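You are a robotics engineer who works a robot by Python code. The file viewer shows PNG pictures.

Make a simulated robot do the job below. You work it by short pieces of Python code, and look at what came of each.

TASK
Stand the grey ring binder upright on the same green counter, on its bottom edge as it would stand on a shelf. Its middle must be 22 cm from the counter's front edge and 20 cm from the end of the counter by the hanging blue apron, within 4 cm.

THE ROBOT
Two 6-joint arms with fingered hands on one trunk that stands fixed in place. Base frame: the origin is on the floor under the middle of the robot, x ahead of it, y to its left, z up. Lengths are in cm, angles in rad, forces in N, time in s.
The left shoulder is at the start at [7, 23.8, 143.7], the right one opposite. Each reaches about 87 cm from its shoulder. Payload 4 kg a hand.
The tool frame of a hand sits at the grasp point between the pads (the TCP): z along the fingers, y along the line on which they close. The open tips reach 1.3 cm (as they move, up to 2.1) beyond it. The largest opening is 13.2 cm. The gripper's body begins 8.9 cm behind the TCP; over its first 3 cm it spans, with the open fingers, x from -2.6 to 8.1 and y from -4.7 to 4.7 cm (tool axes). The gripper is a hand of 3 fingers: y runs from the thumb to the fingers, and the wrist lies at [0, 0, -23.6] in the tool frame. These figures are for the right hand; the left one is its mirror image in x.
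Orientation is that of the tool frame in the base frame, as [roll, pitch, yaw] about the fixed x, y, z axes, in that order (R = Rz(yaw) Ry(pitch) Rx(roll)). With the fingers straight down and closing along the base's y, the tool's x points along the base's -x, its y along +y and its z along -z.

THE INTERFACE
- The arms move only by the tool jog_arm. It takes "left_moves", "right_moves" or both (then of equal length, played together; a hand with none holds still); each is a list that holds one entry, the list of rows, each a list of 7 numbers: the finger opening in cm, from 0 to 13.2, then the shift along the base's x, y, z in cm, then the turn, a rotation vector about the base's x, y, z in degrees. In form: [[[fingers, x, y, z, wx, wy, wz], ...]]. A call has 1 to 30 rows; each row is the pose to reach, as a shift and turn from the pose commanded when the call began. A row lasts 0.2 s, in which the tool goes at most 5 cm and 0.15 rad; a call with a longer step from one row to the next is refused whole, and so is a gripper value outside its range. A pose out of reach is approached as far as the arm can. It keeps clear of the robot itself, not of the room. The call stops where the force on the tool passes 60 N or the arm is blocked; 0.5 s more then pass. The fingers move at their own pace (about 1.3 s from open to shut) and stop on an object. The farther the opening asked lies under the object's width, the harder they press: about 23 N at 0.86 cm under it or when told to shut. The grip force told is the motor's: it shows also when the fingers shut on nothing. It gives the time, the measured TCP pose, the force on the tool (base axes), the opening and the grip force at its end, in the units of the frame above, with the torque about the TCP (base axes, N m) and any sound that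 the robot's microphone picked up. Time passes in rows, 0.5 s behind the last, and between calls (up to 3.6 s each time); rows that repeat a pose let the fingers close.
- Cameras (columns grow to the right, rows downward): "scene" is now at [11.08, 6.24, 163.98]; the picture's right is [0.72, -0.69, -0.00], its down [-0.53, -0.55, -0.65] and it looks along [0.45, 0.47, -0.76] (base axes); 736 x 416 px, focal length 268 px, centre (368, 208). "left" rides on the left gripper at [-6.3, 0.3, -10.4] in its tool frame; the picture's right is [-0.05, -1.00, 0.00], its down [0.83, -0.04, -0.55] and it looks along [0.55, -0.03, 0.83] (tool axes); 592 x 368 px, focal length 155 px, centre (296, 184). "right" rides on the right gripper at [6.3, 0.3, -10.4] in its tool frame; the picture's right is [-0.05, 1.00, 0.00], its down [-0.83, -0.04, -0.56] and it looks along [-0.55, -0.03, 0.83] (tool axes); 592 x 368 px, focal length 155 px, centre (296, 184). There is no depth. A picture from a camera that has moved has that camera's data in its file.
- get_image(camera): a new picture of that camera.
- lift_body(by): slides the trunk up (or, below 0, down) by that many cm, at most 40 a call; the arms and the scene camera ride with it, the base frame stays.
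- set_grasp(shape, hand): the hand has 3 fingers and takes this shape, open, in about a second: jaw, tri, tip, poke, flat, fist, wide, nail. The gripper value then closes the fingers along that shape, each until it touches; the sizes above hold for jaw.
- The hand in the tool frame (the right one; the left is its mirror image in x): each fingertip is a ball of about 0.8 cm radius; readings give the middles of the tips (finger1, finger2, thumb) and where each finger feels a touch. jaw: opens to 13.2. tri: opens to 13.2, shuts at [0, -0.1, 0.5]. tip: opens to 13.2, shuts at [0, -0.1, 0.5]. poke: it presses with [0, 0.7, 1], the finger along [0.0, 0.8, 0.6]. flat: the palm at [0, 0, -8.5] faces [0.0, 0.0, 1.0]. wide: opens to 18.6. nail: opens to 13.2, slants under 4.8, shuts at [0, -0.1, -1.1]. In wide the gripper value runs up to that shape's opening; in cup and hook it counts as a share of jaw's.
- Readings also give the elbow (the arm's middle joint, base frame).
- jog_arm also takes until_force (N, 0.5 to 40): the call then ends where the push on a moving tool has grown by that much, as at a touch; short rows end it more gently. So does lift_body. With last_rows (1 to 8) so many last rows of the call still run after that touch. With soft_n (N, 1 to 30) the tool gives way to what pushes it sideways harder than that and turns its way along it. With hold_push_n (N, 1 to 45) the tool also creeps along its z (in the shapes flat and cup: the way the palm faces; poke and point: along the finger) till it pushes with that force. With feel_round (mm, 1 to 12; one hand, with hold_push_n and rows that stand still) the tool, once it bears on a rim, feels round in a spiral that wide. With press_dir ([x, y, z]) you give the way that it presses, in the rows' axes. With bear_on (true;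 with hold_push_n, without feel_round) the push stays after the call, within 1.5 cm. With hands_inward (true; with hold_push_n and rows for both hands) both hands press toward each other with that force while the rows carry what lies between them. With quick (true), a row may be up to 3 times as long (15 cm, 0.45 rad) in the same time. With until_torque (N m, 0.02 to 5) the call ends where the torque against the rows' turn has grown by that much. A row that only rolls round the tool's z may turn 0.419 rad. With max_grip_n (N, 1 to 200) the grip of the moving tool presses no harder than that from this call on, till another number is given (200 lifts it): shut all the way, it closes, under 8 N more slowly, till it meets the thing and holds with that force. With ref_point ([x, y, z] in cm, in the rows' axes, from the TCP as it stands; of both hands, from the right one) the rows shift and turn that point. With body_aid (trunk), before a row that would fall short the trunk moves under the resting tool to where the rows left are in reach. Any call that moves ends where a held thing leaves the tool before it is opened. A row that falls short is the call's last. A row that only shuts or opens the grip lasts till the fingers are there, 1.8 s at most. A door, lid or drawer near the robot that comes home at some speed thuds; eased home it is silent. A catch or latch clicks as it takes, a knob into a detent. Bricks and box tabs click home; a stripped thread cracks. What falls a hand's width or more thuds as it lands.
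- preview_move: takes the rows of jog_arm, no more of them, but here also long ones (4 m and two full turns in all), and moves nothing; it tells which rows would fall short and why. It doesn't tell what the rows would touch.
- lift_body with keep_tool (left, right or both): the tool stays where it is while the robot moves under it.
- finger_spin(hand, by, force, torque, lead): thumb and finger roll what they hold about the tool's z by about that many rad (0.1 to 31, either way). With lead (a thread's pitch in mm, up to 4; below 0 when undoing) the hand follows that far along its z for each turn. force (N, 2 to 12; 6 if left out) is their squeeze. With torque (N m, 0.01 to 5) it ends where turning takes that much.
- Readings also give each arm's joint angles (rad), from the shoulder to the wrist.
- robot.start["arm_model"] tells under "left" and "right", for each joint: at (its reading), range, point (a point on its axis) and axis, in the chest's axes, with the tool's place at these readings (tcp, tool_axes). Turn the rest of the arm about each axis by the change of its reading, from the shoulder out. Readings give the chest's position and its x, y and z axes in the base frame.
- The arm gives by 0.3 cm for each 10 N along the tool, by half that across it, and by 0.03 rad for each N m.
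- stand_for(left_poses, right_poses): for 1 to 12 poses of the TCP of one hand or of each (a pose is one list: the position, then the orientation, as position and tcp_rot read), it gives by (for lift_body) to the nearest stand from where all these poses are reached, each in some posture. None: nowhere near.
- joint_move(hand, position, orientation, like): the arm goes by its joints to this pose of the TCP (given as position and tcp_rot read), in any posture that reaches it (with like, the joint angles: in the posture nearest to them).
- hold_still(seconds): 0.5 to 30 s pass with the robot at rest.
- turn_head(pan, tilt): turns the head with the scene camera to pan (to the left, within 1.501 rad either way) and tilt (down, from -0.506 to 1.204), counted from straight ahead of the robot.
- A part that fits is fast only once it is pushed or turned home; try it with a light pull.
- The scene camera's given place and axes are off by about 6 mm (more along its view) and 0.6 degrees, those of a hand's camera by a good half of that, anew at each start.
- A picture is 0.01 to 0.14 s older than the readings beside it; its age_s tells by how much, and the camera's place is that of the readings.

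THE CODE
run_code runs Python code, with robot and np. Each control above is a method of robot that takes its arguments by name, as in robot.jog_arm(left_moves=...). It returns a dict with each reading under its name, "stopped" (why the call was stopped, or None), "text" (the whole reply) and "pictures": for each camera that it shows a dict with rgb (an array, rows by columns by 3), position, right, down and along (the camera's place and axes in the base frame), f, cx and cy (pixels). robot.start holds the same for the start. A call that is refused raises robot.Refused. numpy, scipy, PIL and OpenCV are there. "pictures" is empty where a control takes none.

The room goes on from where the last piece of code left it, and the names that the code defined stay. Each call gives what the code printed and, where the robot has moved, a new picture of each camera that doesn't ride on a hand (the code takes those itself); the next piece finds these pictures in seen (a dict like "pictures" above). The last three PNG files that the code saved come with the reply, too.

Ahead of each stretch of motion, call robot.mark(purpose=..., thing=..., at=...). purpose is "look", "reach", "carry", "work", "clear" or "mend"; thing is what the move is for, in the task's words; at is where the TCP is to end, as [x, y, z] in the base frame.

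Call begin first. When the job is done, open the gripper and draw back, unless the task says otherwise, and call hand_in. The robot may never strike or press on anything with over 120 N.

Request:
begin()

```text
The code runs in /workdir/runs/start0.
t: 0.0
left_position: [26.13, 81.21, 107.34]
left_tcp_rot: [-3.139, -0.003, 3.141]
left_force: [-0.5, 0.5, 0.4]
left_wrist_torque: [-0.01, 0.01, 0.01]
left_finger_gap: 13.17
left_finger_force: 0.1
left_shape: jaw
left_fingertips: [[-1.19, 7.36, 0.5], [1.19, 7.38, 0.52], [-0.1, -7.56, 0.47]]
left_joint angles: [-0.29, 1.456, 0.0, 0.726, 1.717, -1.295, 0.689]
left_elbow: [8.83, 55.74, 139.34]
right_position: [65.59, -23.51, 116.03]
right_tcp_rot: [-3.141, -0.001, -3.14]
right_force: [-0.3, -0.1, 0.2]
right_wrist_torque: [-0.01, 0.01, -0.02]
right_finger_gap: 13.17
right_finger_force: 0.1
right_shape: jaw
right_fingertips: [[1.21, 7.35, 0.48], [-1.21, 7.55, 0.57], [-0.02, -7.46, 0.34]]
right_joint angles: [1.0, 0.002, 0.0, 1.016, 0.002, -2.016, -1.573]
right_elbow: [35.68, -23.66, 128.93]
trunk travel left (down, up): [-88.3, 5.7]
chest position: [0.26, 0.31, 143.76]
chest axes: [[1.0, 0.0, -0.0025], [0.0, 1.0, -0.0017], [0.0025, 0.0017, 1.0]]
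head pan, tilt: [0.812, 0.864]
at 0 s; pictures: scene
```

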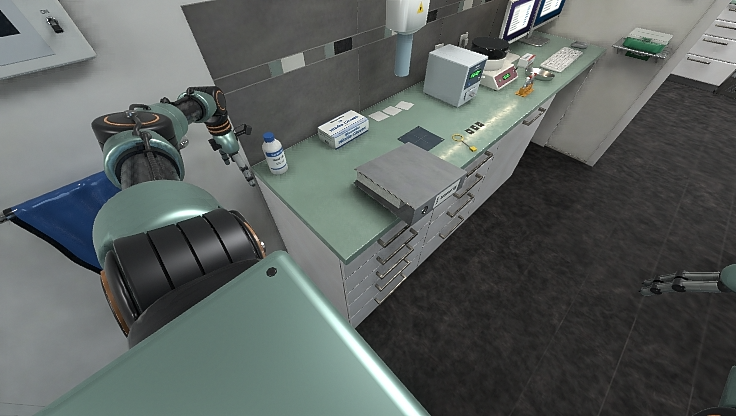

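```python
from PIL import Image
import json
print(robot.start.keys())
for k,v in robot.start.items():
    if k not in('pictures','text'): print(k,v)
P={}
for c in ['scene','left','right']:
    r=robot.get_image(camera=c)
    p=r['pictures'][c]; P[c]=p
    print(c,{k:v for k,v in p.items() if k!='rgb'})
im=Image.fromarray(P['scene']['rgb'])
im.crop((240,100,540,330)).resize((1500,1150),Image.LANCZOS).save('s.png')
Image.fromarray(P['left']['rgb']).resize((1184,736),Image.LANCZOS).save('l.png')
Image.fromarray(P['right']['rgb']).resize((1184,736),Image.LANCZOS).save('r.png')
```

```text
dict_keys(['stopped', 'text', 't', 'left_position', 'left_tcp_rot', 'left_force', 'left_wrist_torque', 'left_finger_gap', 'left_finger_force', 'left_shape', 'left_fingertips', 'left_joint angles', 'left_elbow', 'right_position', 'right_tcp_rot', 'right_force', 'right_wrist_torque', 'right_finger_gap', 'right_finger_force', 'right_shape', 'right_fingertips', 'right_joint angles', 'right_elbow', 'trunk travel left (down, up)', 'chest position', 'chest axes', 'head pan, tilt', 'pictures', 'arm_model'])
stopped None
t 0.0
left_position [26.13, 81.21, 107.34]
left_tcp_rot [-3.139, -0.003, 3.141]
left_force [-0.5, 0.5, 0.4]
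left_wrist_torque [-0.01, 0.01, 0.01]
left_finger_gap 13.17
left_finger_force 0.1
left_shape jaw
left_fingertips [[-1.19, 7.36, 0.5], [1.19, 7.38, 0.52], [-0.1, -7.56, 0.47]]
left_joint angles [-0.29, 1.456, 0.0, 0.726, 1.717, -1.295, 0.689]
left_elbow [8.83, 55.74, 139.34]
right_position [65.59, -23.51, 116.03]
right_tcp_rot [-3.141, -0.001, -3.14]
right_force [-0.3, -0.1, 0.2]
right_wrist_torque [-0.01, 0.01, -0.02]
right_finger_gap 13.17
right_finger_force 0.1
right_shape jaw
right_fingertips [[1.21, 7.35, 0.48], [-1.21, 7.55, 0.57], [-0.02, -7.46, 0.34]]
right_joint angles [1.0, 0.002, 0.0, 1.016, 0.002, -2.016, -1.573]
right_elbow [35.68, -23.66, 128.93]
trunk travel left (down, up) [-88.3, 5.7]
chest position [0.26, 0.31, 143.76]
chest axes [[1.0, 0.0, -0.0025], [0.0, 1.0, -0.0017], [0.0025, 0.0017, 1.0]]
head pan, tilt [0.812, 0.864]
arm_model {'left': {'at': [-0.28885, 1.4556, 0.0, 0.72606, 1.71758, -1.29538, 0.68906], 'range': [[-1.15192, 2.96706], [-0.40143, 2.56563], [0.0, 0.0], [0.03491, 2.51327], [-2.86234, 2.86234], [-2.00713, 2.00713], [-3.00197, 3.00197]], 'point': [[6.64, 16.55, 0.09], [6.64, 23.53, 0.1], [6.33, 33.08, -0.94], [8.47, 55.38, -4.23], [12.45, 64.85, -6.52], [25.59, 80.8, -12.29], [25.61, 80.8, -17.79]], 'axis': [[0.0, -1.0, -0.0017], [0.9593, 0.0005, -0.2825], [0.0, 0.0, 0.0], [-0.2806, -0.1134, -0.9531], [-0.6126, -0.7433, 0.2688], [0.772, -0.6356, 0.0018], [-0.0034, -0.0013, 1.0]], 'slides': [False, False, False, False, False, False, False], 'tcp': [25.67, 80.83, -35.92], 'tool_axes': [[-1.0, -0.0003, -0.0034], [-0.0003, 1.0, 0.0013], [0.0034, 0.0013, -1.0]]}, 'right': {'at': [1.00007, 0.0014, 0.0, 1.01665, 0.00105, -2.01533, -1.57202], 'range': [[-1.15192, 2.96706], [-0.40143, 2.56563], [0.0, 0.0], [0.03491, 2.51327], [-2.86234, 2.86234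], [-2.00713, 2.00713], [-3.00197, 3.00197]], 'point': [[6.64, -17.03, 0.03], [6.64, -24.01, 0.02], [14.75, -24.01, -5.15], [35.27, -24.03, -14.71], [45.66, -24.04, -13.03], [64.99, -24.07, -3.73], [65.02, -24.06, -9.23]], 'axis': [[0.0, -1.0, -0.0017], [-0.5381, 0.0014, -0.8429], [0.0, 0.0, 0.0], [-0.0012, -1.0, -0.0009], [0.9011, -0.0015, 0.4335], [-0.0008, -1.0, -0.0018], [0.0039, 0.0018, -1.0]], 'slides': [False, False, False, False, False, False, False], 'tcp': [65.09, -24.03, -27.36], 'tool_axes': [[-1.0, -0.0005, -0.0039], [-0.0005, 1.0, 0.0018], [0.0039, 0.0018, -1.0]]}}
scene {'position': array([ 11.08,   6.24, 163.98]), 'right': array([ 7.249e-01, -6.889e-01, -7.000e-04]), 'down': array([-0.5253, -0.5522, -0.6475]), 'along': array([ 0.4456,  0.4697, -0.7621]), 'f': 267.8, 'cx': 368.0, 'cy': 208.0, 'age_s': 0.094}
left {'position': array([ 32.44,  81.5 , 117.5 ]), 'right': array([ 5.220e-02, -9.986e-01,  5.000e-04]), 'down': array([-0.8294, -0.043 ,  0.557 ]), 'along': array([-0.5563, -0.0294, -0.8305]), 'f': 154.8, 'cx': 296.0, 'cy': 184.0, 'age_s': 0.09}
right {'position': array([ 59.24, -23.31, 126.42]), 'right': array([ 0.0508,  0.9987, -0.0028]), 'down': array([ 0.8309, -0.0408,  0.5549]), 'along': array([ 0.554 , -0.0305, -0.8319]), 'f': 154.8, 'cx': 296.0, 'cy': 184.0, 'age_s': 0.092}
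at 0 s; pictures: s.png, l.png, r.png
```

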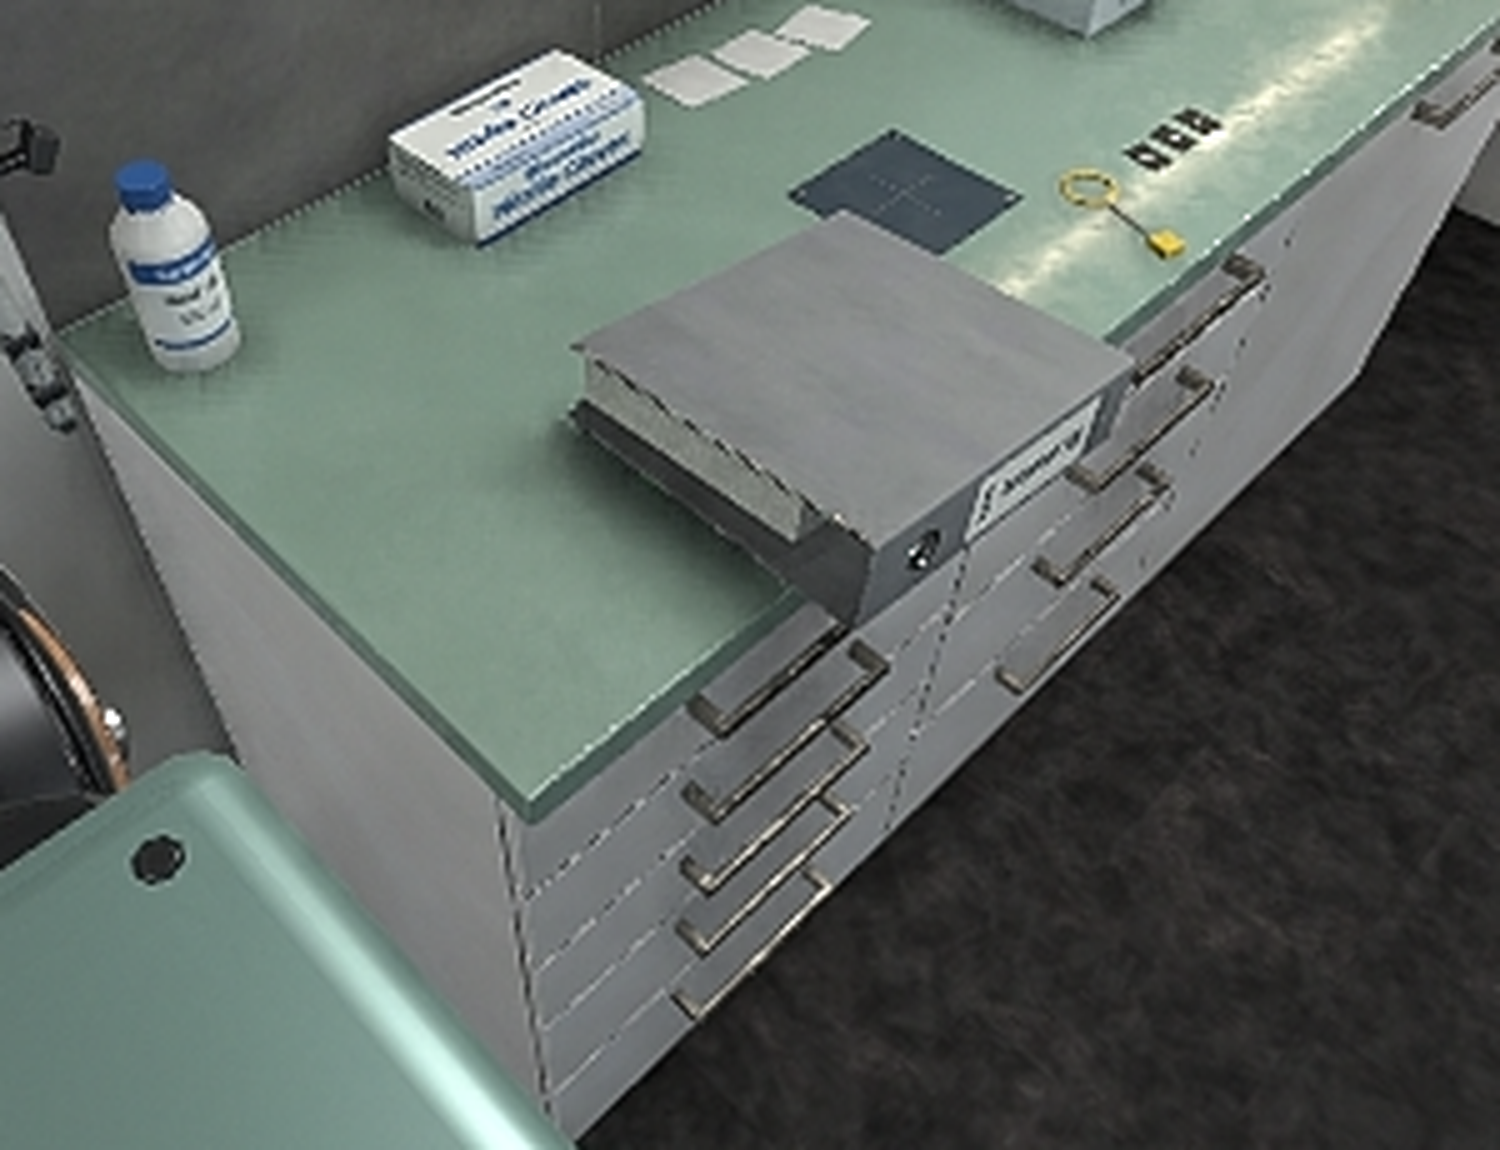

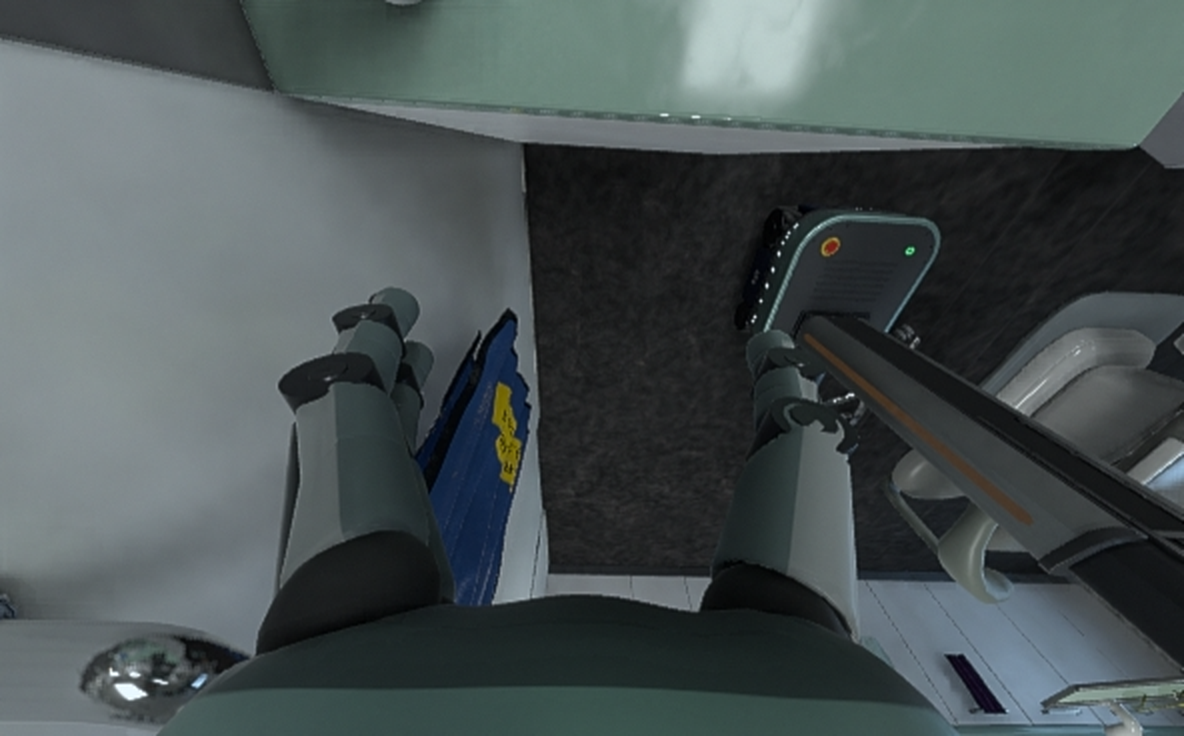

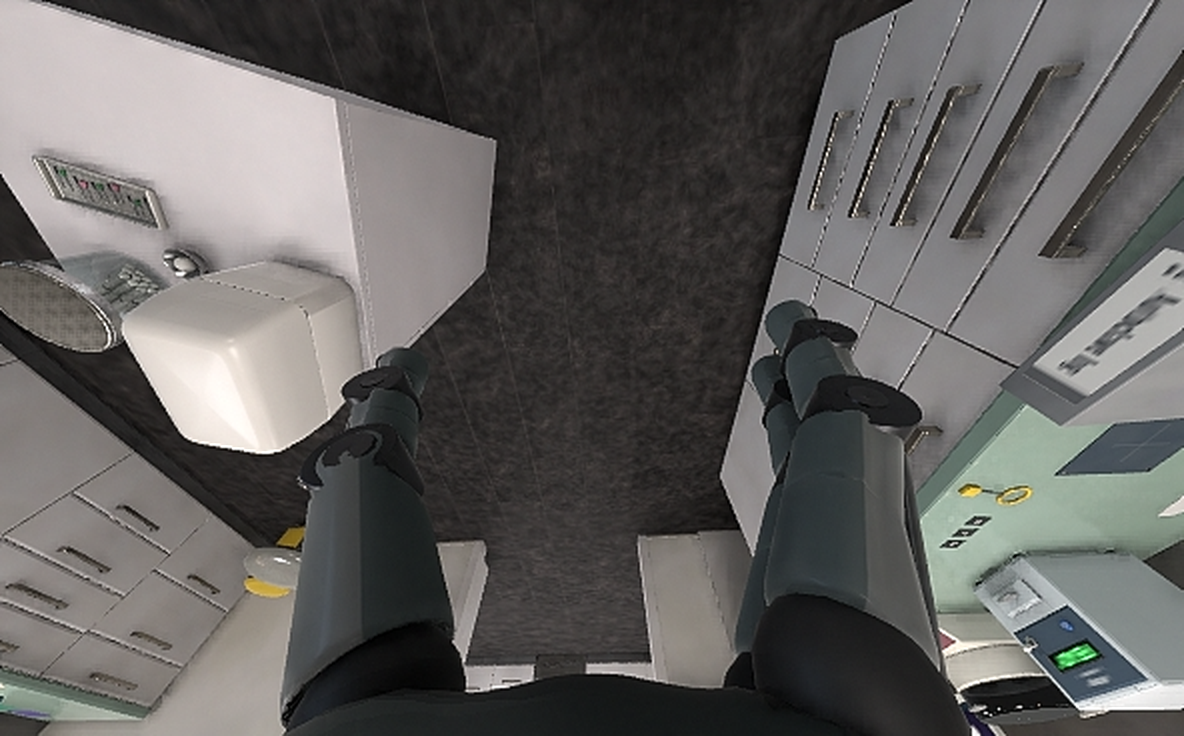

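```python
def ray(p,u,v):
    d=p['along']+p['right']*(u-p['cx'])/p['f']+p['down']*(v-p['cy'])/p['f']
    return np.array(p['position'],float),d/np.linalg.norm(d)
def onz(p,u,v,z):
    o,d=ray(p,u,v); return o+d*(z-o[2])/d[2]
def tri(*obs):
    A=np.zeros((3,3));b=np.zeros(3)
    rs=[ray(*o) for o in obs]
    for o,d in rs:
        M=np.eye(3)-np.outer(d,d);A+=M;b+=M@o
    x=np.linalg.solve(A,b)
    return x.round(2),[round(float(np.linalg.norm(np.cross(x-o,d))),2) for o,d in rs]
def proj(p,X):
    d=np.array(X,float)-p['position']; z=d@p['along']
    return np.array([p['cx']+p['f']*(d@p['right'])/z,p['cy']+p['f']*(d@p['down'])/z])
from PIL import ImageDraw
def zoom(p,box,s,name,step=10,pts=None):
    im=Image.fromarray(p['rgb']).crop(box).resize(((box[2]-box[0])*s,(box[3]-box[1])*s),Image.BICUBIC)
    d=ImageDraw.Draw(im)
    for u in range((box[0]//step+1)*step,box[2],step):
        d.line([((u-box[0])*s,0),((u-box[0])*s,8)],fill='yellow'); d.text(((u-box[0])*s+2,8),str(u),fill='yellow')
    for v in range((box[1]//step+1)*step,box[3],step):
        d.line([(0,(v-box[1])*s),(8,(v-box[1])*s)],fill='yellow'); d.text((10,(v-box[1])*s-4),str(v),fill='yellow')
    if pts is not None:
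        for q in pts:
            x,y=(q[0]-box[0])*s,(q[1]-box[1])*s
            d.ellipse([x-3,y-3,x+3,y+3],outline='red')
    im.save(name)
S,L,R=P['scene'],P['left'],P['right']
print('front corner',tri((S,345.4,260),(L,570,73.5)))
print('back corner',tri((S,240+57/5,100+333/5),(L,138.5,46)))
print('yellow',tri((S,240+1167/5,100+243/5),(R,969/2,491/2)))
print('ring',tri((S,240+1088/5,100+187/5),(R,1014/2,494/2)))
print('binder far top',tri((S,240+1132/5,100+357/5),(R,1062/2,423/2)))
print('binder far bot',tri((S,240+1110/5,100+437/5),(R,1001/2,385/2)))
zoom(S,(335,130,485,240),10,'s.png')
zoom(R,(452,90,592,270),7,'r.png')
zoom(L,(492,0,592,110),9,'l.png')
```

```text
front corner (array([35.06, 41.49, 89.6 ]), [0.3, 0.3])
back corner (array([ 35.28, 104.13,  88.21]), [0.03, 0.03])
yellow (array([113.91,  44.95,  89.91]), [0.82, 0.82])
ring (array([116.01,  54.86,  89.66]), [0.64, 0.64])
binder far top (array([89.98, 35.56, 96.71]), [0.43, 0.43])
binder far bot (array([88.94, 34.6 , 89.76]), [0.51, 0.51])
at 0 s; pictures: s.png, r.png, l.png
```

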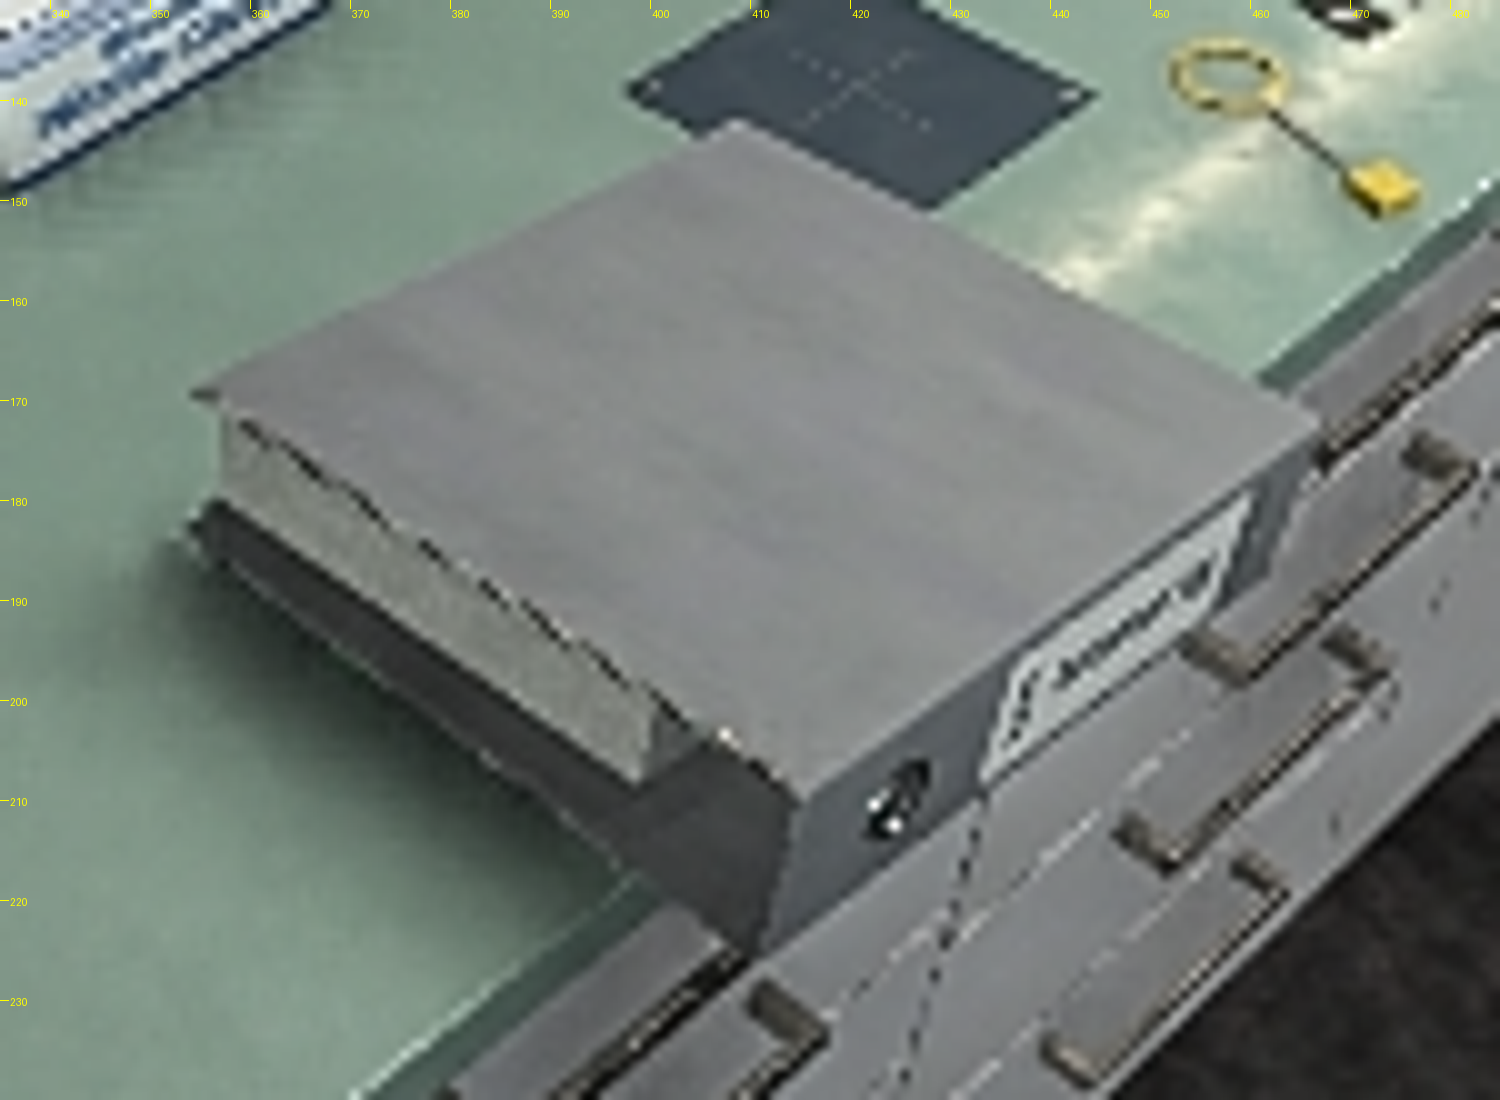

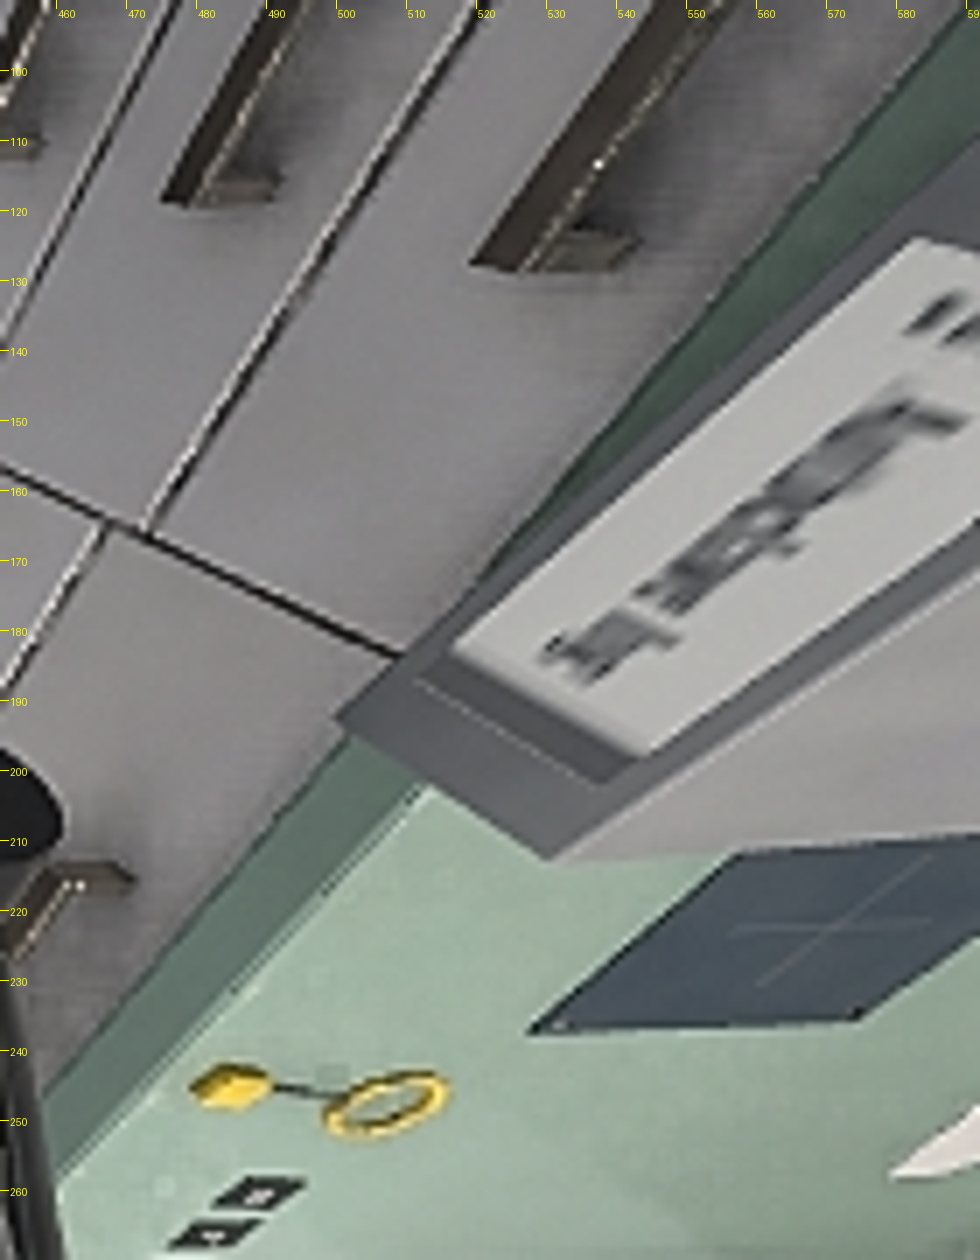

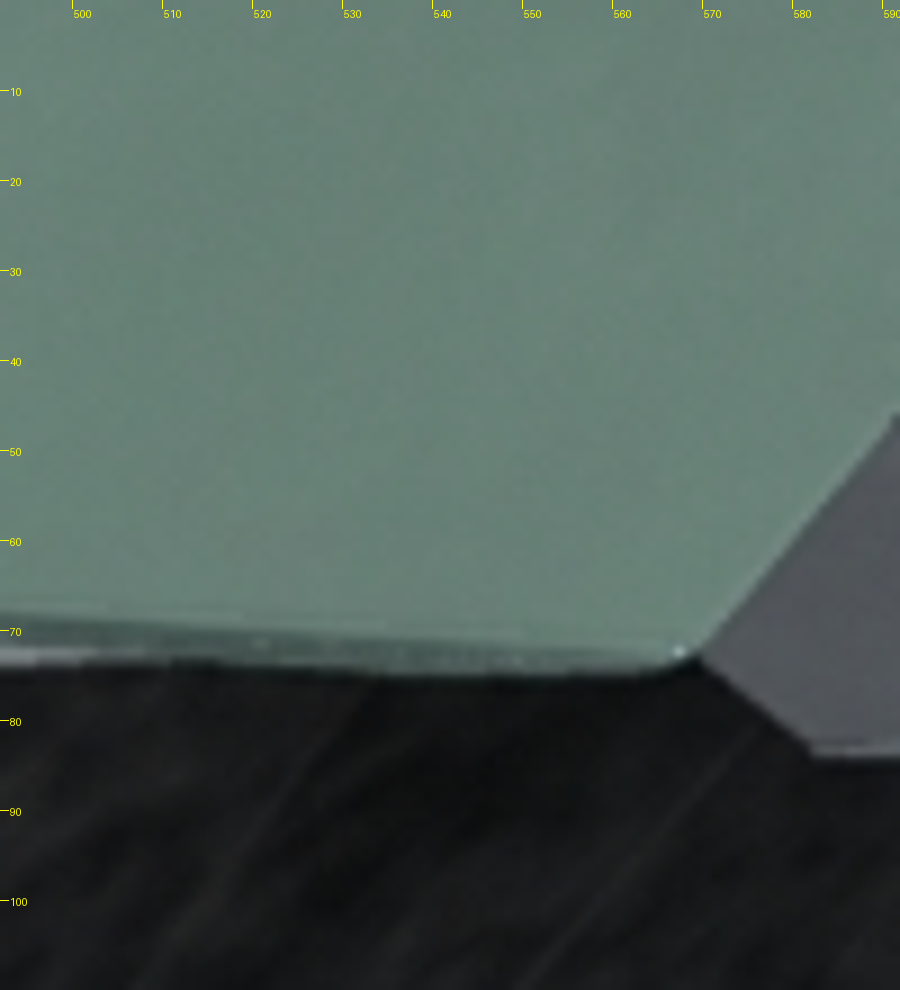

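```python
top={'near-spine':(415.2,210.3),'far-spine':(467.3,171.6),'far-open':(408.5,141.7),'near-open':(353.7,169.3)}
bot={'near-spine':(410.8,225.9),'far-spine':(462,187),'near-open':(352.5,183.5)}
for zt in (96,96.5,97,97.5):
    print(zt,{k:onz(S,*v,zt).round(1).tolist() for k,v in top.items()})
for zb in (89,89.5,90):
    print(zb,{k:onz(S,*v,zb).round(1).tolist() for k,v in bot.items()})
    print('  edge',[onz(S,*q,zb).round(1).tolist() for q in [(345.4,259.5),(370.5,239.5),(398.5,217.5),(461,167.5),(483.5,148.3),(251.4,166.6)]])
    print('  Ledge',[onz(L,*q,zb).round(1).tolist() for q in [(569,72.3),(492,68),(592,45.5),(138.5,45),(121,0)]])
    print('  Redge',[onz(R,*q,zb).round(1).tolist() for q in [(513.5,202.3),(460,258)]])
print(tri((S,467.3,171.6),(R,530.3,212.8)), tri((S,462,187),(R,499.5,192.5)))
print('mat',tri((S,444.8,139.4),(R,527,237.5)),tri((S,428,151.3),(R,557,212)))
print('bottle',onz(S,279,169,89.5),'gloves',onz(S,335.5,149,89.5),onz(S,369,130,89.5),onz(S,319,139,89.5))
zoom(S,(230,0,530,200),5,'s.png',step=20)
zoom(S,(0,0,736,416),2,'s2.png',step=50)
```

```text
96 {'near-spine': [61.4, 36.7, 96.0], 'far-spine': [90.3, 35.4, 96.0], 'far-open': [88.5, 63.0, 96.0], 'near-open': [60.2, 65.9, 96.0]}
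96.5 {'near-spine': [61.1, 36.4, 96.5], 'far-spine': [89.7, 35.2, 96.5], 'far-open': [87.9, 62.5, 96.5], 'near-open': [59.8, 65.4, 96.5]}
97 {'near-spine': [60.7, 36.2, 97.0], 'far-spine': [89.1, 35.0, 97.0], 'far-open': [87.3, 62.1, 97.0], 'near-open': [59.5, 65.0, 97.0]}
97.5 {'near-spine': [60.3, 36.0, 97.5], 'far-spine': [88.5, 34.8, 97.5], 'far-open': [86.8, 61.7, 97.5], 'near-open': [59.1, 64.5, 97.5]}
89 {'near-spine': [60.1, 36.3, 89.0], 'far-spine': [89.2, 34.8, 89.0], 'near-open': [59.3, 66.0, 89.0]}
  edge [[35.0, 41.9, 89.0], [46.0, 41.9, 89.0], [59.7, 41.7, 89.0], [98.7, 41.7, 89.0], [117.3, 42.1, 89.0], [35.0, 103.1, 89.0]]
  Ledge [[35.5, 40.8, 89.0], [35.4, 52.7, 89.0], [38.6, 40.7, 89.0], [35.3, 103.5, 89.0], [39.5, 103.5, 89.0]]
  Redge [[94.4, 43.1, 89.0], [125.3, 42.9, 89.0]]
89.5 {'near-spine': [59.7, 36.1, 89.5], 'far-spine': [88.7, 34.6, 89.5], 'near-open': [58.9, 65.6, 89.5]}
  edge [[34.9, 41.7, 89.5], [45.8, 41.6, 89.5], [59.4, 41.5, 89.5], [98.2, 41.4, 89.5], [116.6, 41.9, 89.5], [34.9, 102.5, 89.5]]
  Ledge [[35.5, 41.5, 89.5], [35.4, 53.2, 89.5], [38.5, 41.4, 89.5], [35.3, 103.1, 89.5], [39.4, 103.1, 89.5]]
  Redge [[93.9, 42.3, 89.5], [124.4, 42.0, 89.5]]
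90 {'near-spine': [59.4, 35.9, 90.0], 'far-spine': [88.1, 34.4, 90.0], 'near-open': [58.6, 65.2, 90.0]}
  edge [[34.7, 41.4, 90.0], [45.5, 41.4, 90.0], [59.1, 41.3, 90.0], [97.6, 41.2, 90.0], [115.9, 41.6, 90.0], [34.7, 101.8, 90.0]]
  Ledge [[35.4, 42.2, 90.0], [35.3, 53.7, 90.0], [38.4, 42.1, 90.0], [35.2, 102.7, 90.0], [39.3, 102.7, 90.0]]
  Redge [[93.5, 41.4, 90.0], [123.5, 41.1, 90.0]]
(array([90.11, 35.23, 96.88]), [0.54, 0.54]) (array([89.22, 34.78, 89.55]), [0.42, 0.42])
mat (array([110.48,  58.16,  89.59]), [0.67, 0.67]) (array([97.91, 58.18, 89.43]), [0.7, 0.7])
bottle [42.4518116  93.15918409 89.5       ] gloves [68.00255438 87.40601    89.5       ] [89.16984324 87.79152767 89.5       ] [67.18456697 98.60179886 89.5       ]
at 0 s; pictures: s.png, s2.png
```

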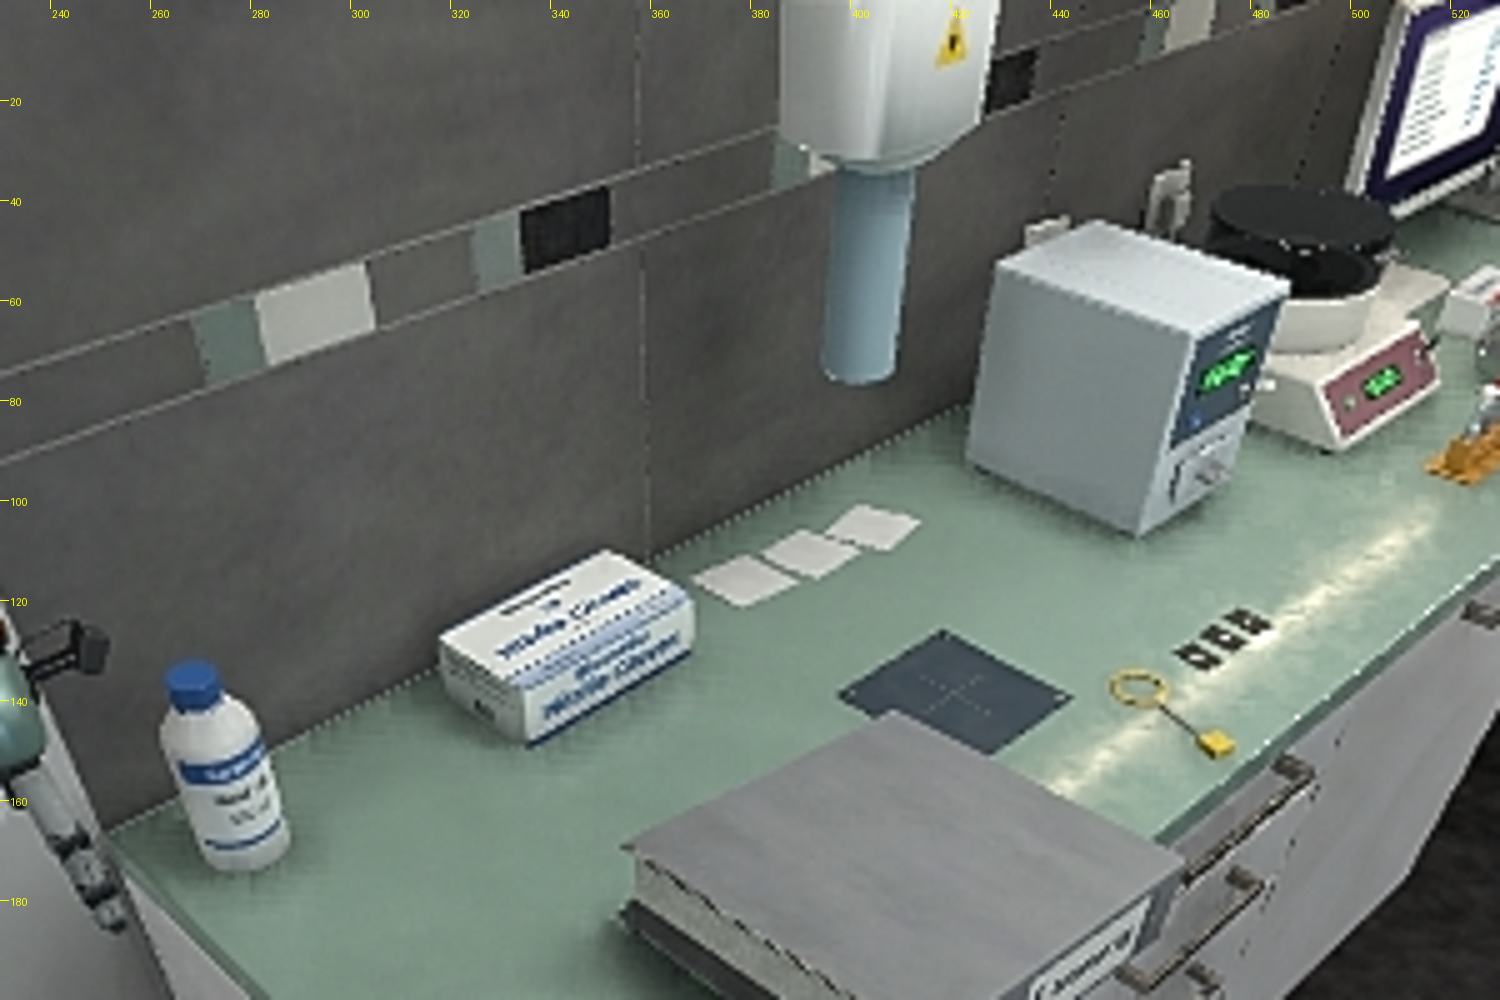

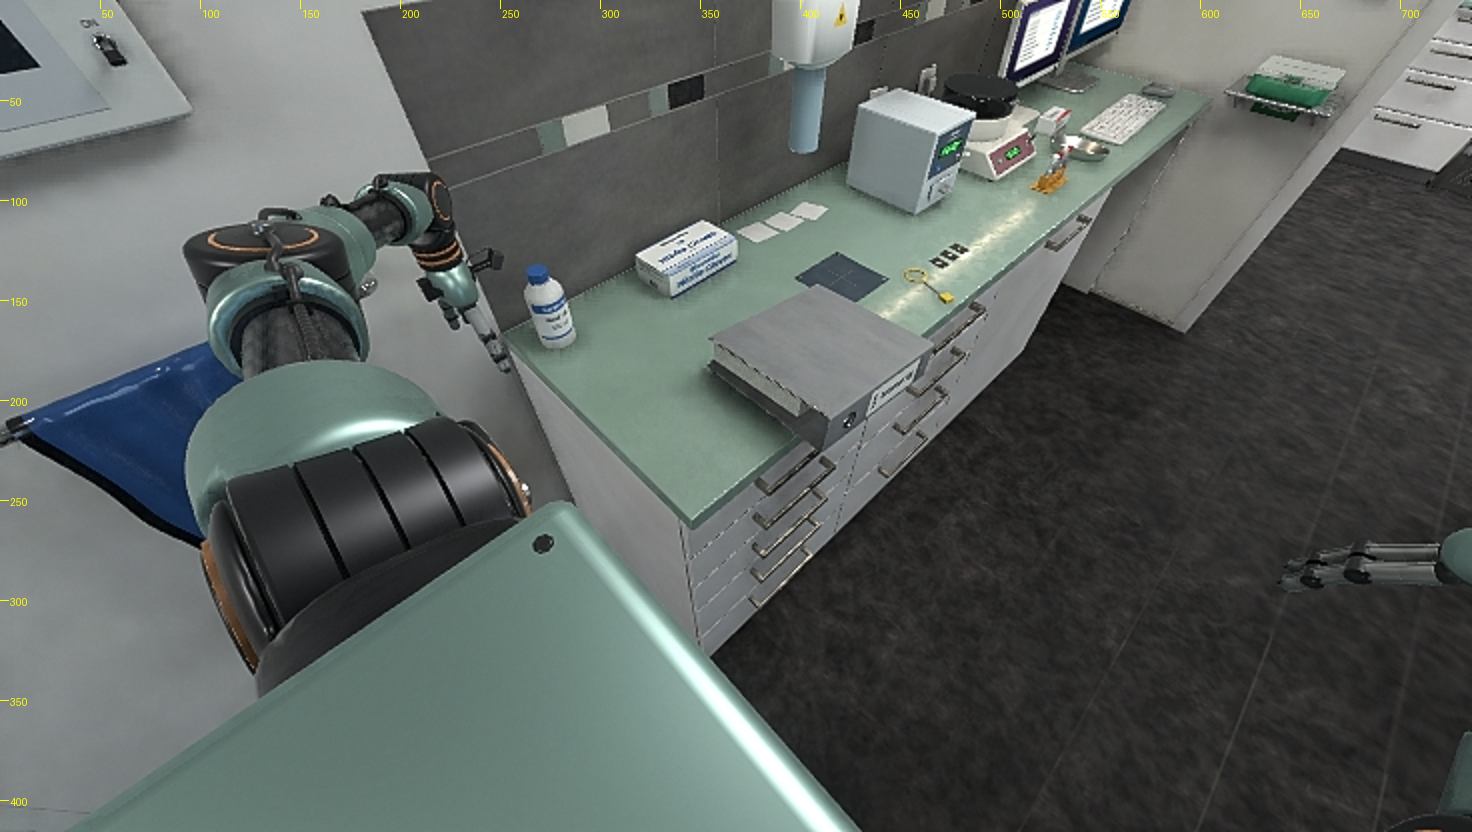

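```python
def avg(c,n=6):
    ims=[]
    for i in range(n):
        p=robot.get_image(camera=c)['pictures'][c]; ims.append(p['rgb'].astype(float))
    q=dict(p); q['rgb']=np.mean(ims,0).round().astype(np.uint8); return q
S=avg('scene');R=avg('right')
def plane(p,a,b):
    o,d1=ray(p,*a);_,d2=ray(p,*b);n=np.cross(d1,d2);n/=np.linalg.norm(n);return o,n
def hit(p,q,pl):
    o,d=ray(p,*q);return (o+d*((pl[0]-o)@pl[1])/(d@pl[1])).round(2)
pt=plane(R,(530.3,212.8),(592,171.0)); pb=plane(R,(499.5,192.5),(592,109.5))
print('top',hit(S,(415.2,210.3),pt),hit(S,(467.3,171.6),pt))
print('bot',hit(S,(410.8,225.9),pb),hit(S,(462,187),pb))
print('label',tri((S,433,208.5),(R,583,123.5)),tri((S,456.3,190.5),(R,516.5,182.5)),tri((S,460.5,179),(R,544.5,198.3)))
from PIL import ImageEnhance
S2=dict(S); g=S['rgb'].astype(float); S2['rgb']=(255*np.clip((g-20)/160,0,1)**0.7).astype(np.uint8)
zoom(S2,(340,155,430,235),16,'s.png',step=5)
zoom(S2,(395,130,485,230),14,'s2.png',step=5)
```

```text
top [ 57.    33.97 102.01] [88.13 34.61 97.86]
bot [56.66 34.19 94.22] [87.76 34.29 90.37]
label (array([69.19, 34.44, 93.01]), [0.34, 0.34]) (array([84.7 , 34.71, 90.96]), [0.5, 0.5]) (array([85.19, 34.81, 96.78]), [0.7, 0.7])
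at 0 s; pictures: s.png, s2.png
```

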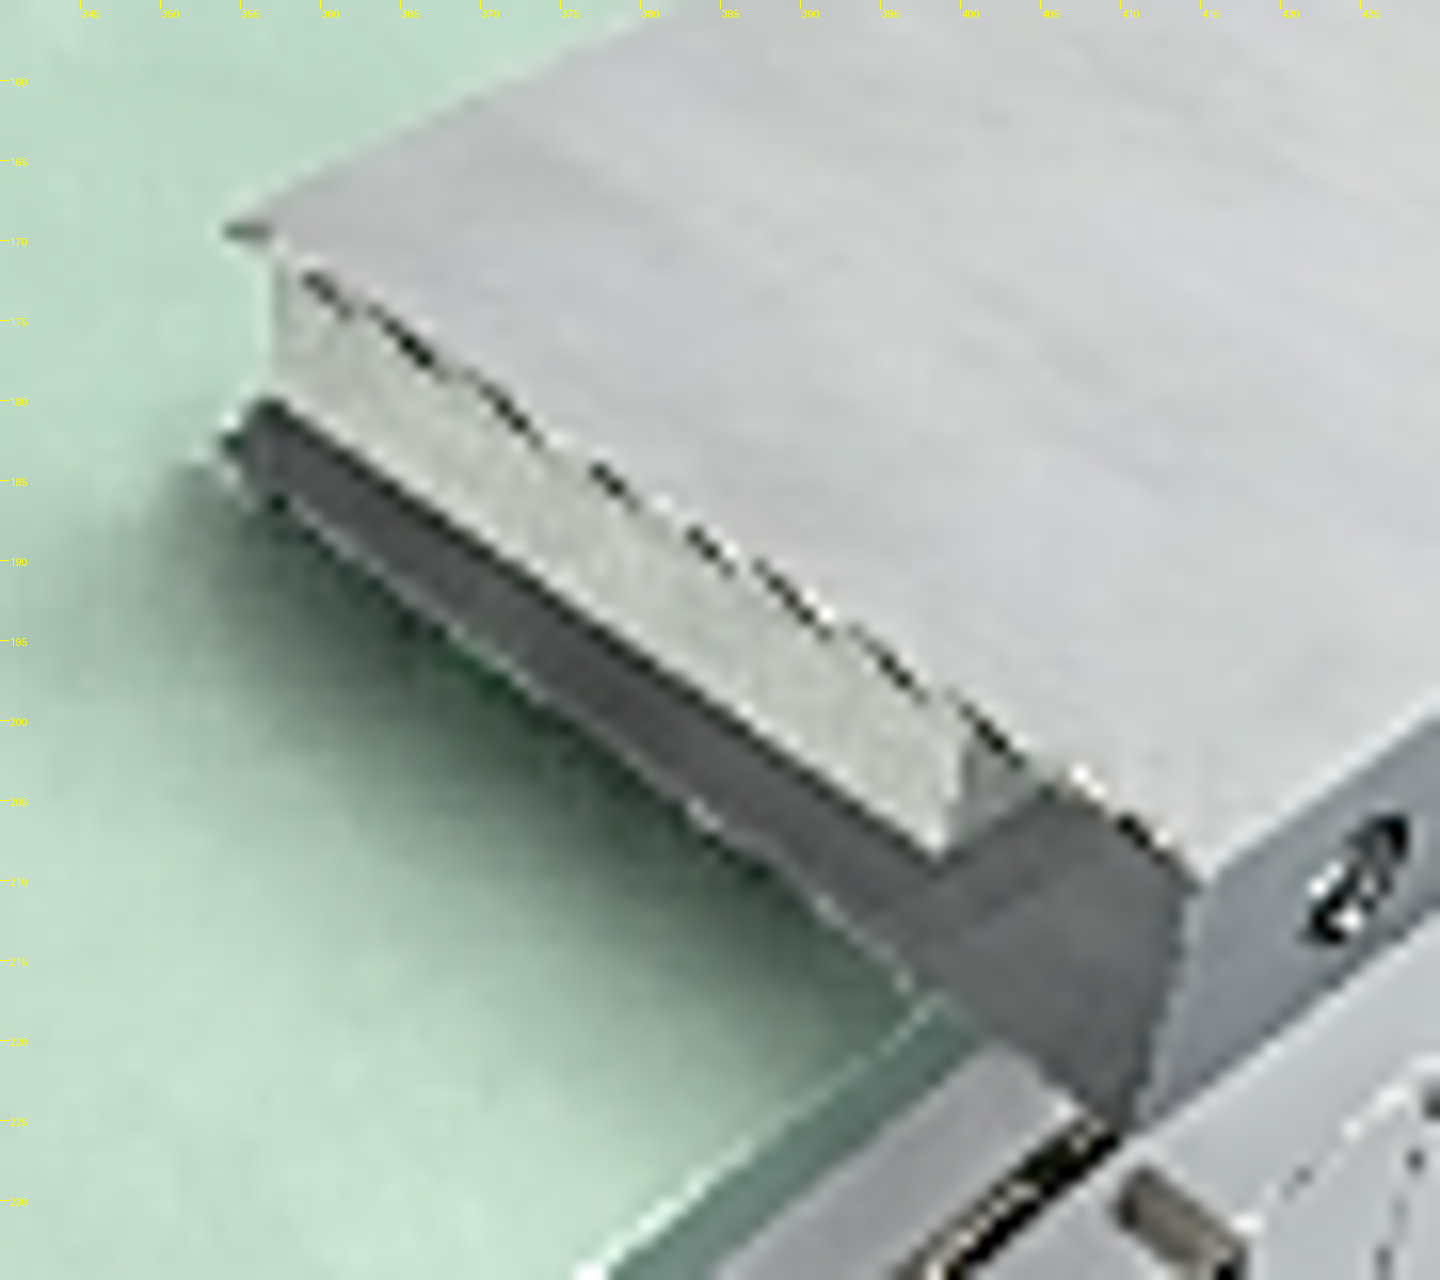

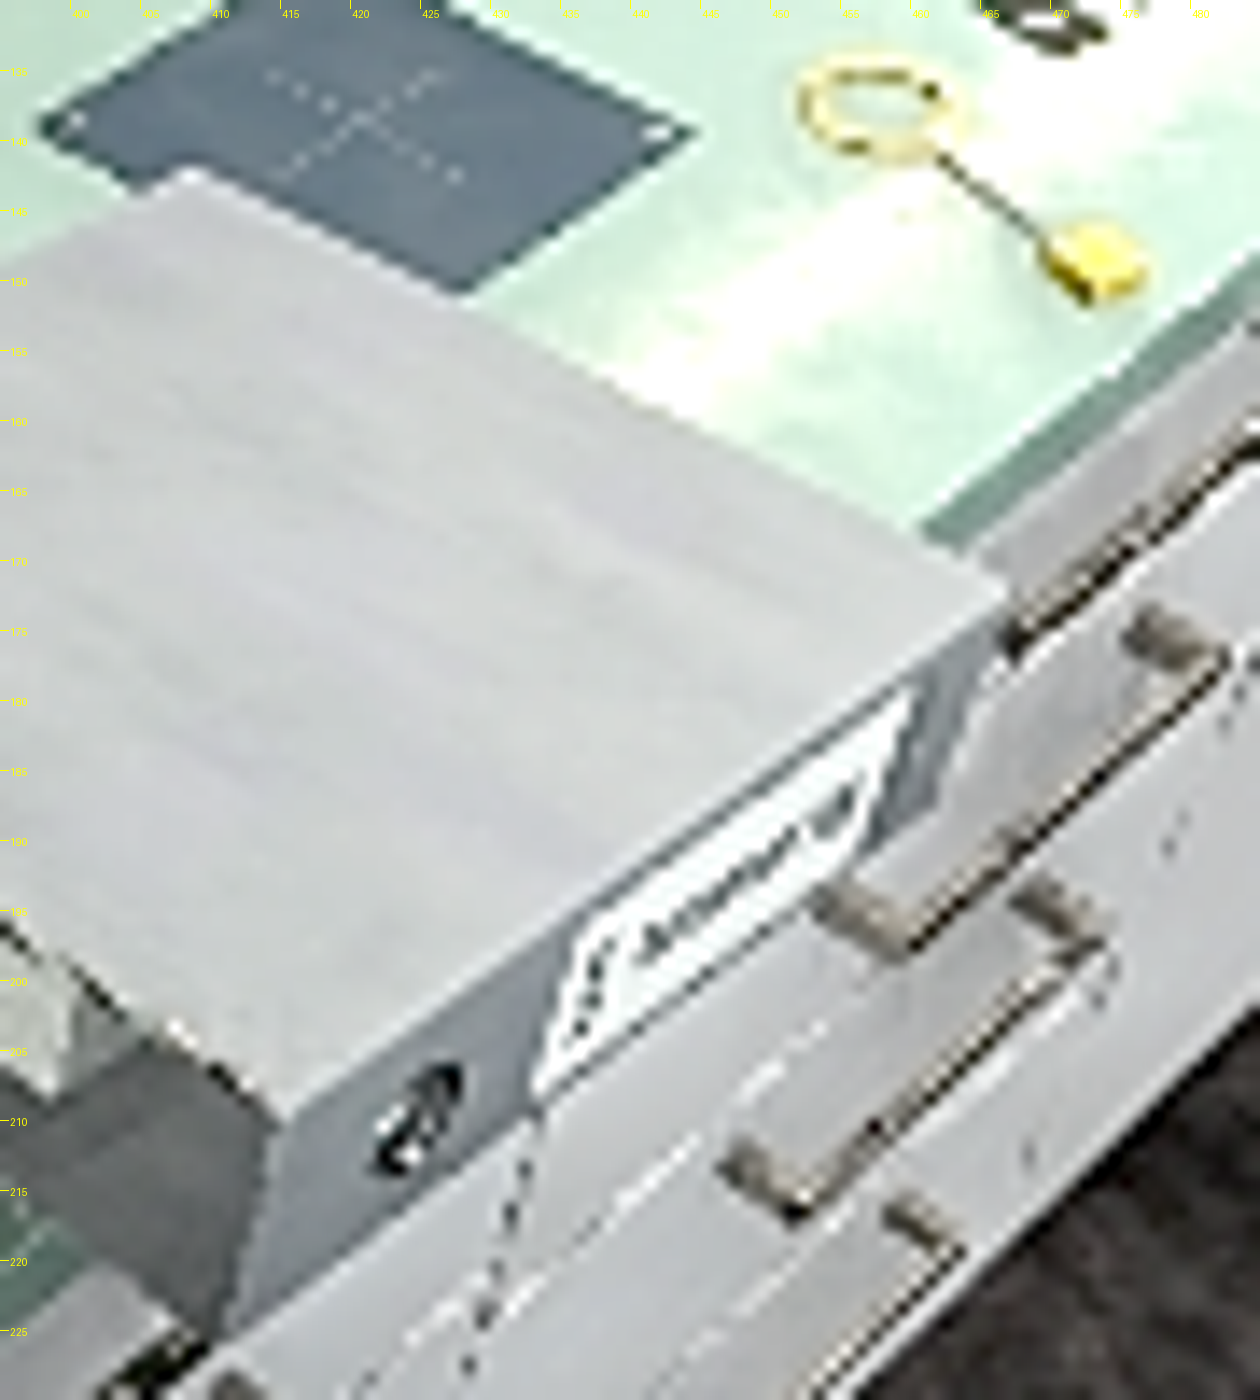

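```python
from scipy.spatial.transform import Rotation as Rot
from scipy.optimize import least_squares
# binder frame: origin near-spine-bottom corner; a: to top edge, b: to open edge, c: thickness
def bpt(x,a,b,c):
    return x[:3]+Rot.from_rotvec(x[3:6]).apply([a*x[6],b*x[7],c*x[8]])
obsS=[((0,0,1),(415.0,210.4)),((1,0,1),(467.3,171.6)),((1,1,1),(408.5,141.7)),((0,1,1),(353.7,169.3)),((0,0,0),(410.8,226)),((1,0,0),(462,187.2)),((0,1,0),(352.5,183.5))]
obsR=[((1,0,1),(530.3,212.8)),((1,0,0),(499.5,192.5))]
def linres(p,A,B,q):
    a,b=proj(p,A),proj(p,B);d=(b-a)/np.linalg.norm(b-a);return d[0]*(q[1]-a[1])-d[1]*(q[0]-a[0])
def res(x):
    r=[]
    for k,q in obsS:r+=list(proj(S,bpt(x,*k))-q)
    for k,q in obsR:r+=list((proj(R,bpt(x,*k))+x[9:11]-q))
    r.append(linres(R,bpt(x,1,0,1),bpt(x,.5,0,1),np.array((592,171.0))-x[9:11]))
    r.append(linres(R,bpt(x,1,0,0),bpt(x,.5,0,0),np.array((592,109.5))-x[9:11]))
    r+=list(x[9:11]*0.3)
    r+=[(bpt(x,1,.25,0)[2]-89.6)*2,(bpt(x,1,1,0)[2]-89.6)*2]
    return r
f=least_squares(res,[57,34,94,0,.12,0,31.5,28.5,7.7,0,0]);B=f.x
print(B.round(3),np.round(f.fun,1))
for k in [(0,0,0),(1,0,0),(1,1,0),(0,1,0),(0,0,1),(1,0,1),(.5,0,.5),(.5,.5,.5)]:print(k,bpt(B,*k).round(1))
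print(np.degrees(B[3:6]))
# finger geometry in the right tool frame
Rr=Rot.from_euler('xyz',robot.start['right_tcp_rot']);pr=np.array(robot.start['right_position'])
def ontoolx(p,u,v,xx):
    o,d=ray(p,u,v);o=Rr.inv().apply(o-pr);d=Rr.inv().apply(d);return (o+d*(xx-o[0])/d[0]).round(2)
for n,q,xx in [('th tip',(402,368),0),('th j3',(380,381),.9),('th j2',(345,452),1.1),('th base',(370,690),0),('th inner1',(422,490),0),('th inner2',(448,625),0),('f tip',(790,322),1.2),('f j3',(825,333),2.1),('f j2',(868,402),2.3),('f inner',(797,440),1.2),('f inner2',(765,600),1.2),('f base',(850,680),1.2)]:
    print(n,ontoolx(R,q[0]/2,q[1]/2,xx))
zoom(R,(120,130,500,368),4,'r.png',step=20)
zoom(S,(620,240,736,320),12,'s.png')
zoom(S,(170,75,280,200),10,'s2.png')
```

```text
[ 5.6631e+01  3.4102e+01  9.4125e+01 -3.2000e-02  1.2900e-01  1.4000e-02
  3.1562e+01  2.8029e+01  7.3260e+00 -2.8350e+00  4.2220e+00] [ 0.2 -0.5  0.5  0.   0.5 -0.6 -0.4 -0.9  0.1  0.3 -0.4 -0.1  0.2  1.1
  0.1 -0.3  0.4  0.3  0.7 -0.3 -0.9  1.3  0.5 -0.8]
(0, 0, 0) [56.6 34.1 94.1]
(1, 0, 0) [87.9 34.5 90.1]
(1, 1, 0) [87.5 62.5 89.2]
(0, 1, 0) [56.2 62.1 93.3]
(0, 0, 1) [ 57.6  34.3 101.4]
(1, 0, 1) [88.9 34.7 97.3]
(0.5, 0, 0.5) [72.7 34.4 95.7]
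(0.5, 0.5, 0.5) [72.5 48.4 95.3]
[-1.83350198  7.38618783  0.79457151]
th tip [ 0.   -7.63 -0.28]
th j3 [ 0.9  -6.86 -2.43]
th j2 [ 1.1  -5.77 -5.55]
th base [-0.   -3.44 -9.22]
th inner1 [ 0.   -4.24 -5.83]
th inner2 [ 0.   -2.56 -8.46]
f tip [ 1.2   7.02 -0.23]
f j3 [ 2.1   6.38 -2.76]
f j2 [ 2.3   5.21 -5.86]
f inner [ 1.2   4.3  -5.74]
f inner2 [ 1.2   2.32 -8.6 ]
f base [ 1.2   2.93 -9.4 ]
at 0 s; pictures: r.png, s.png, s2.png
```

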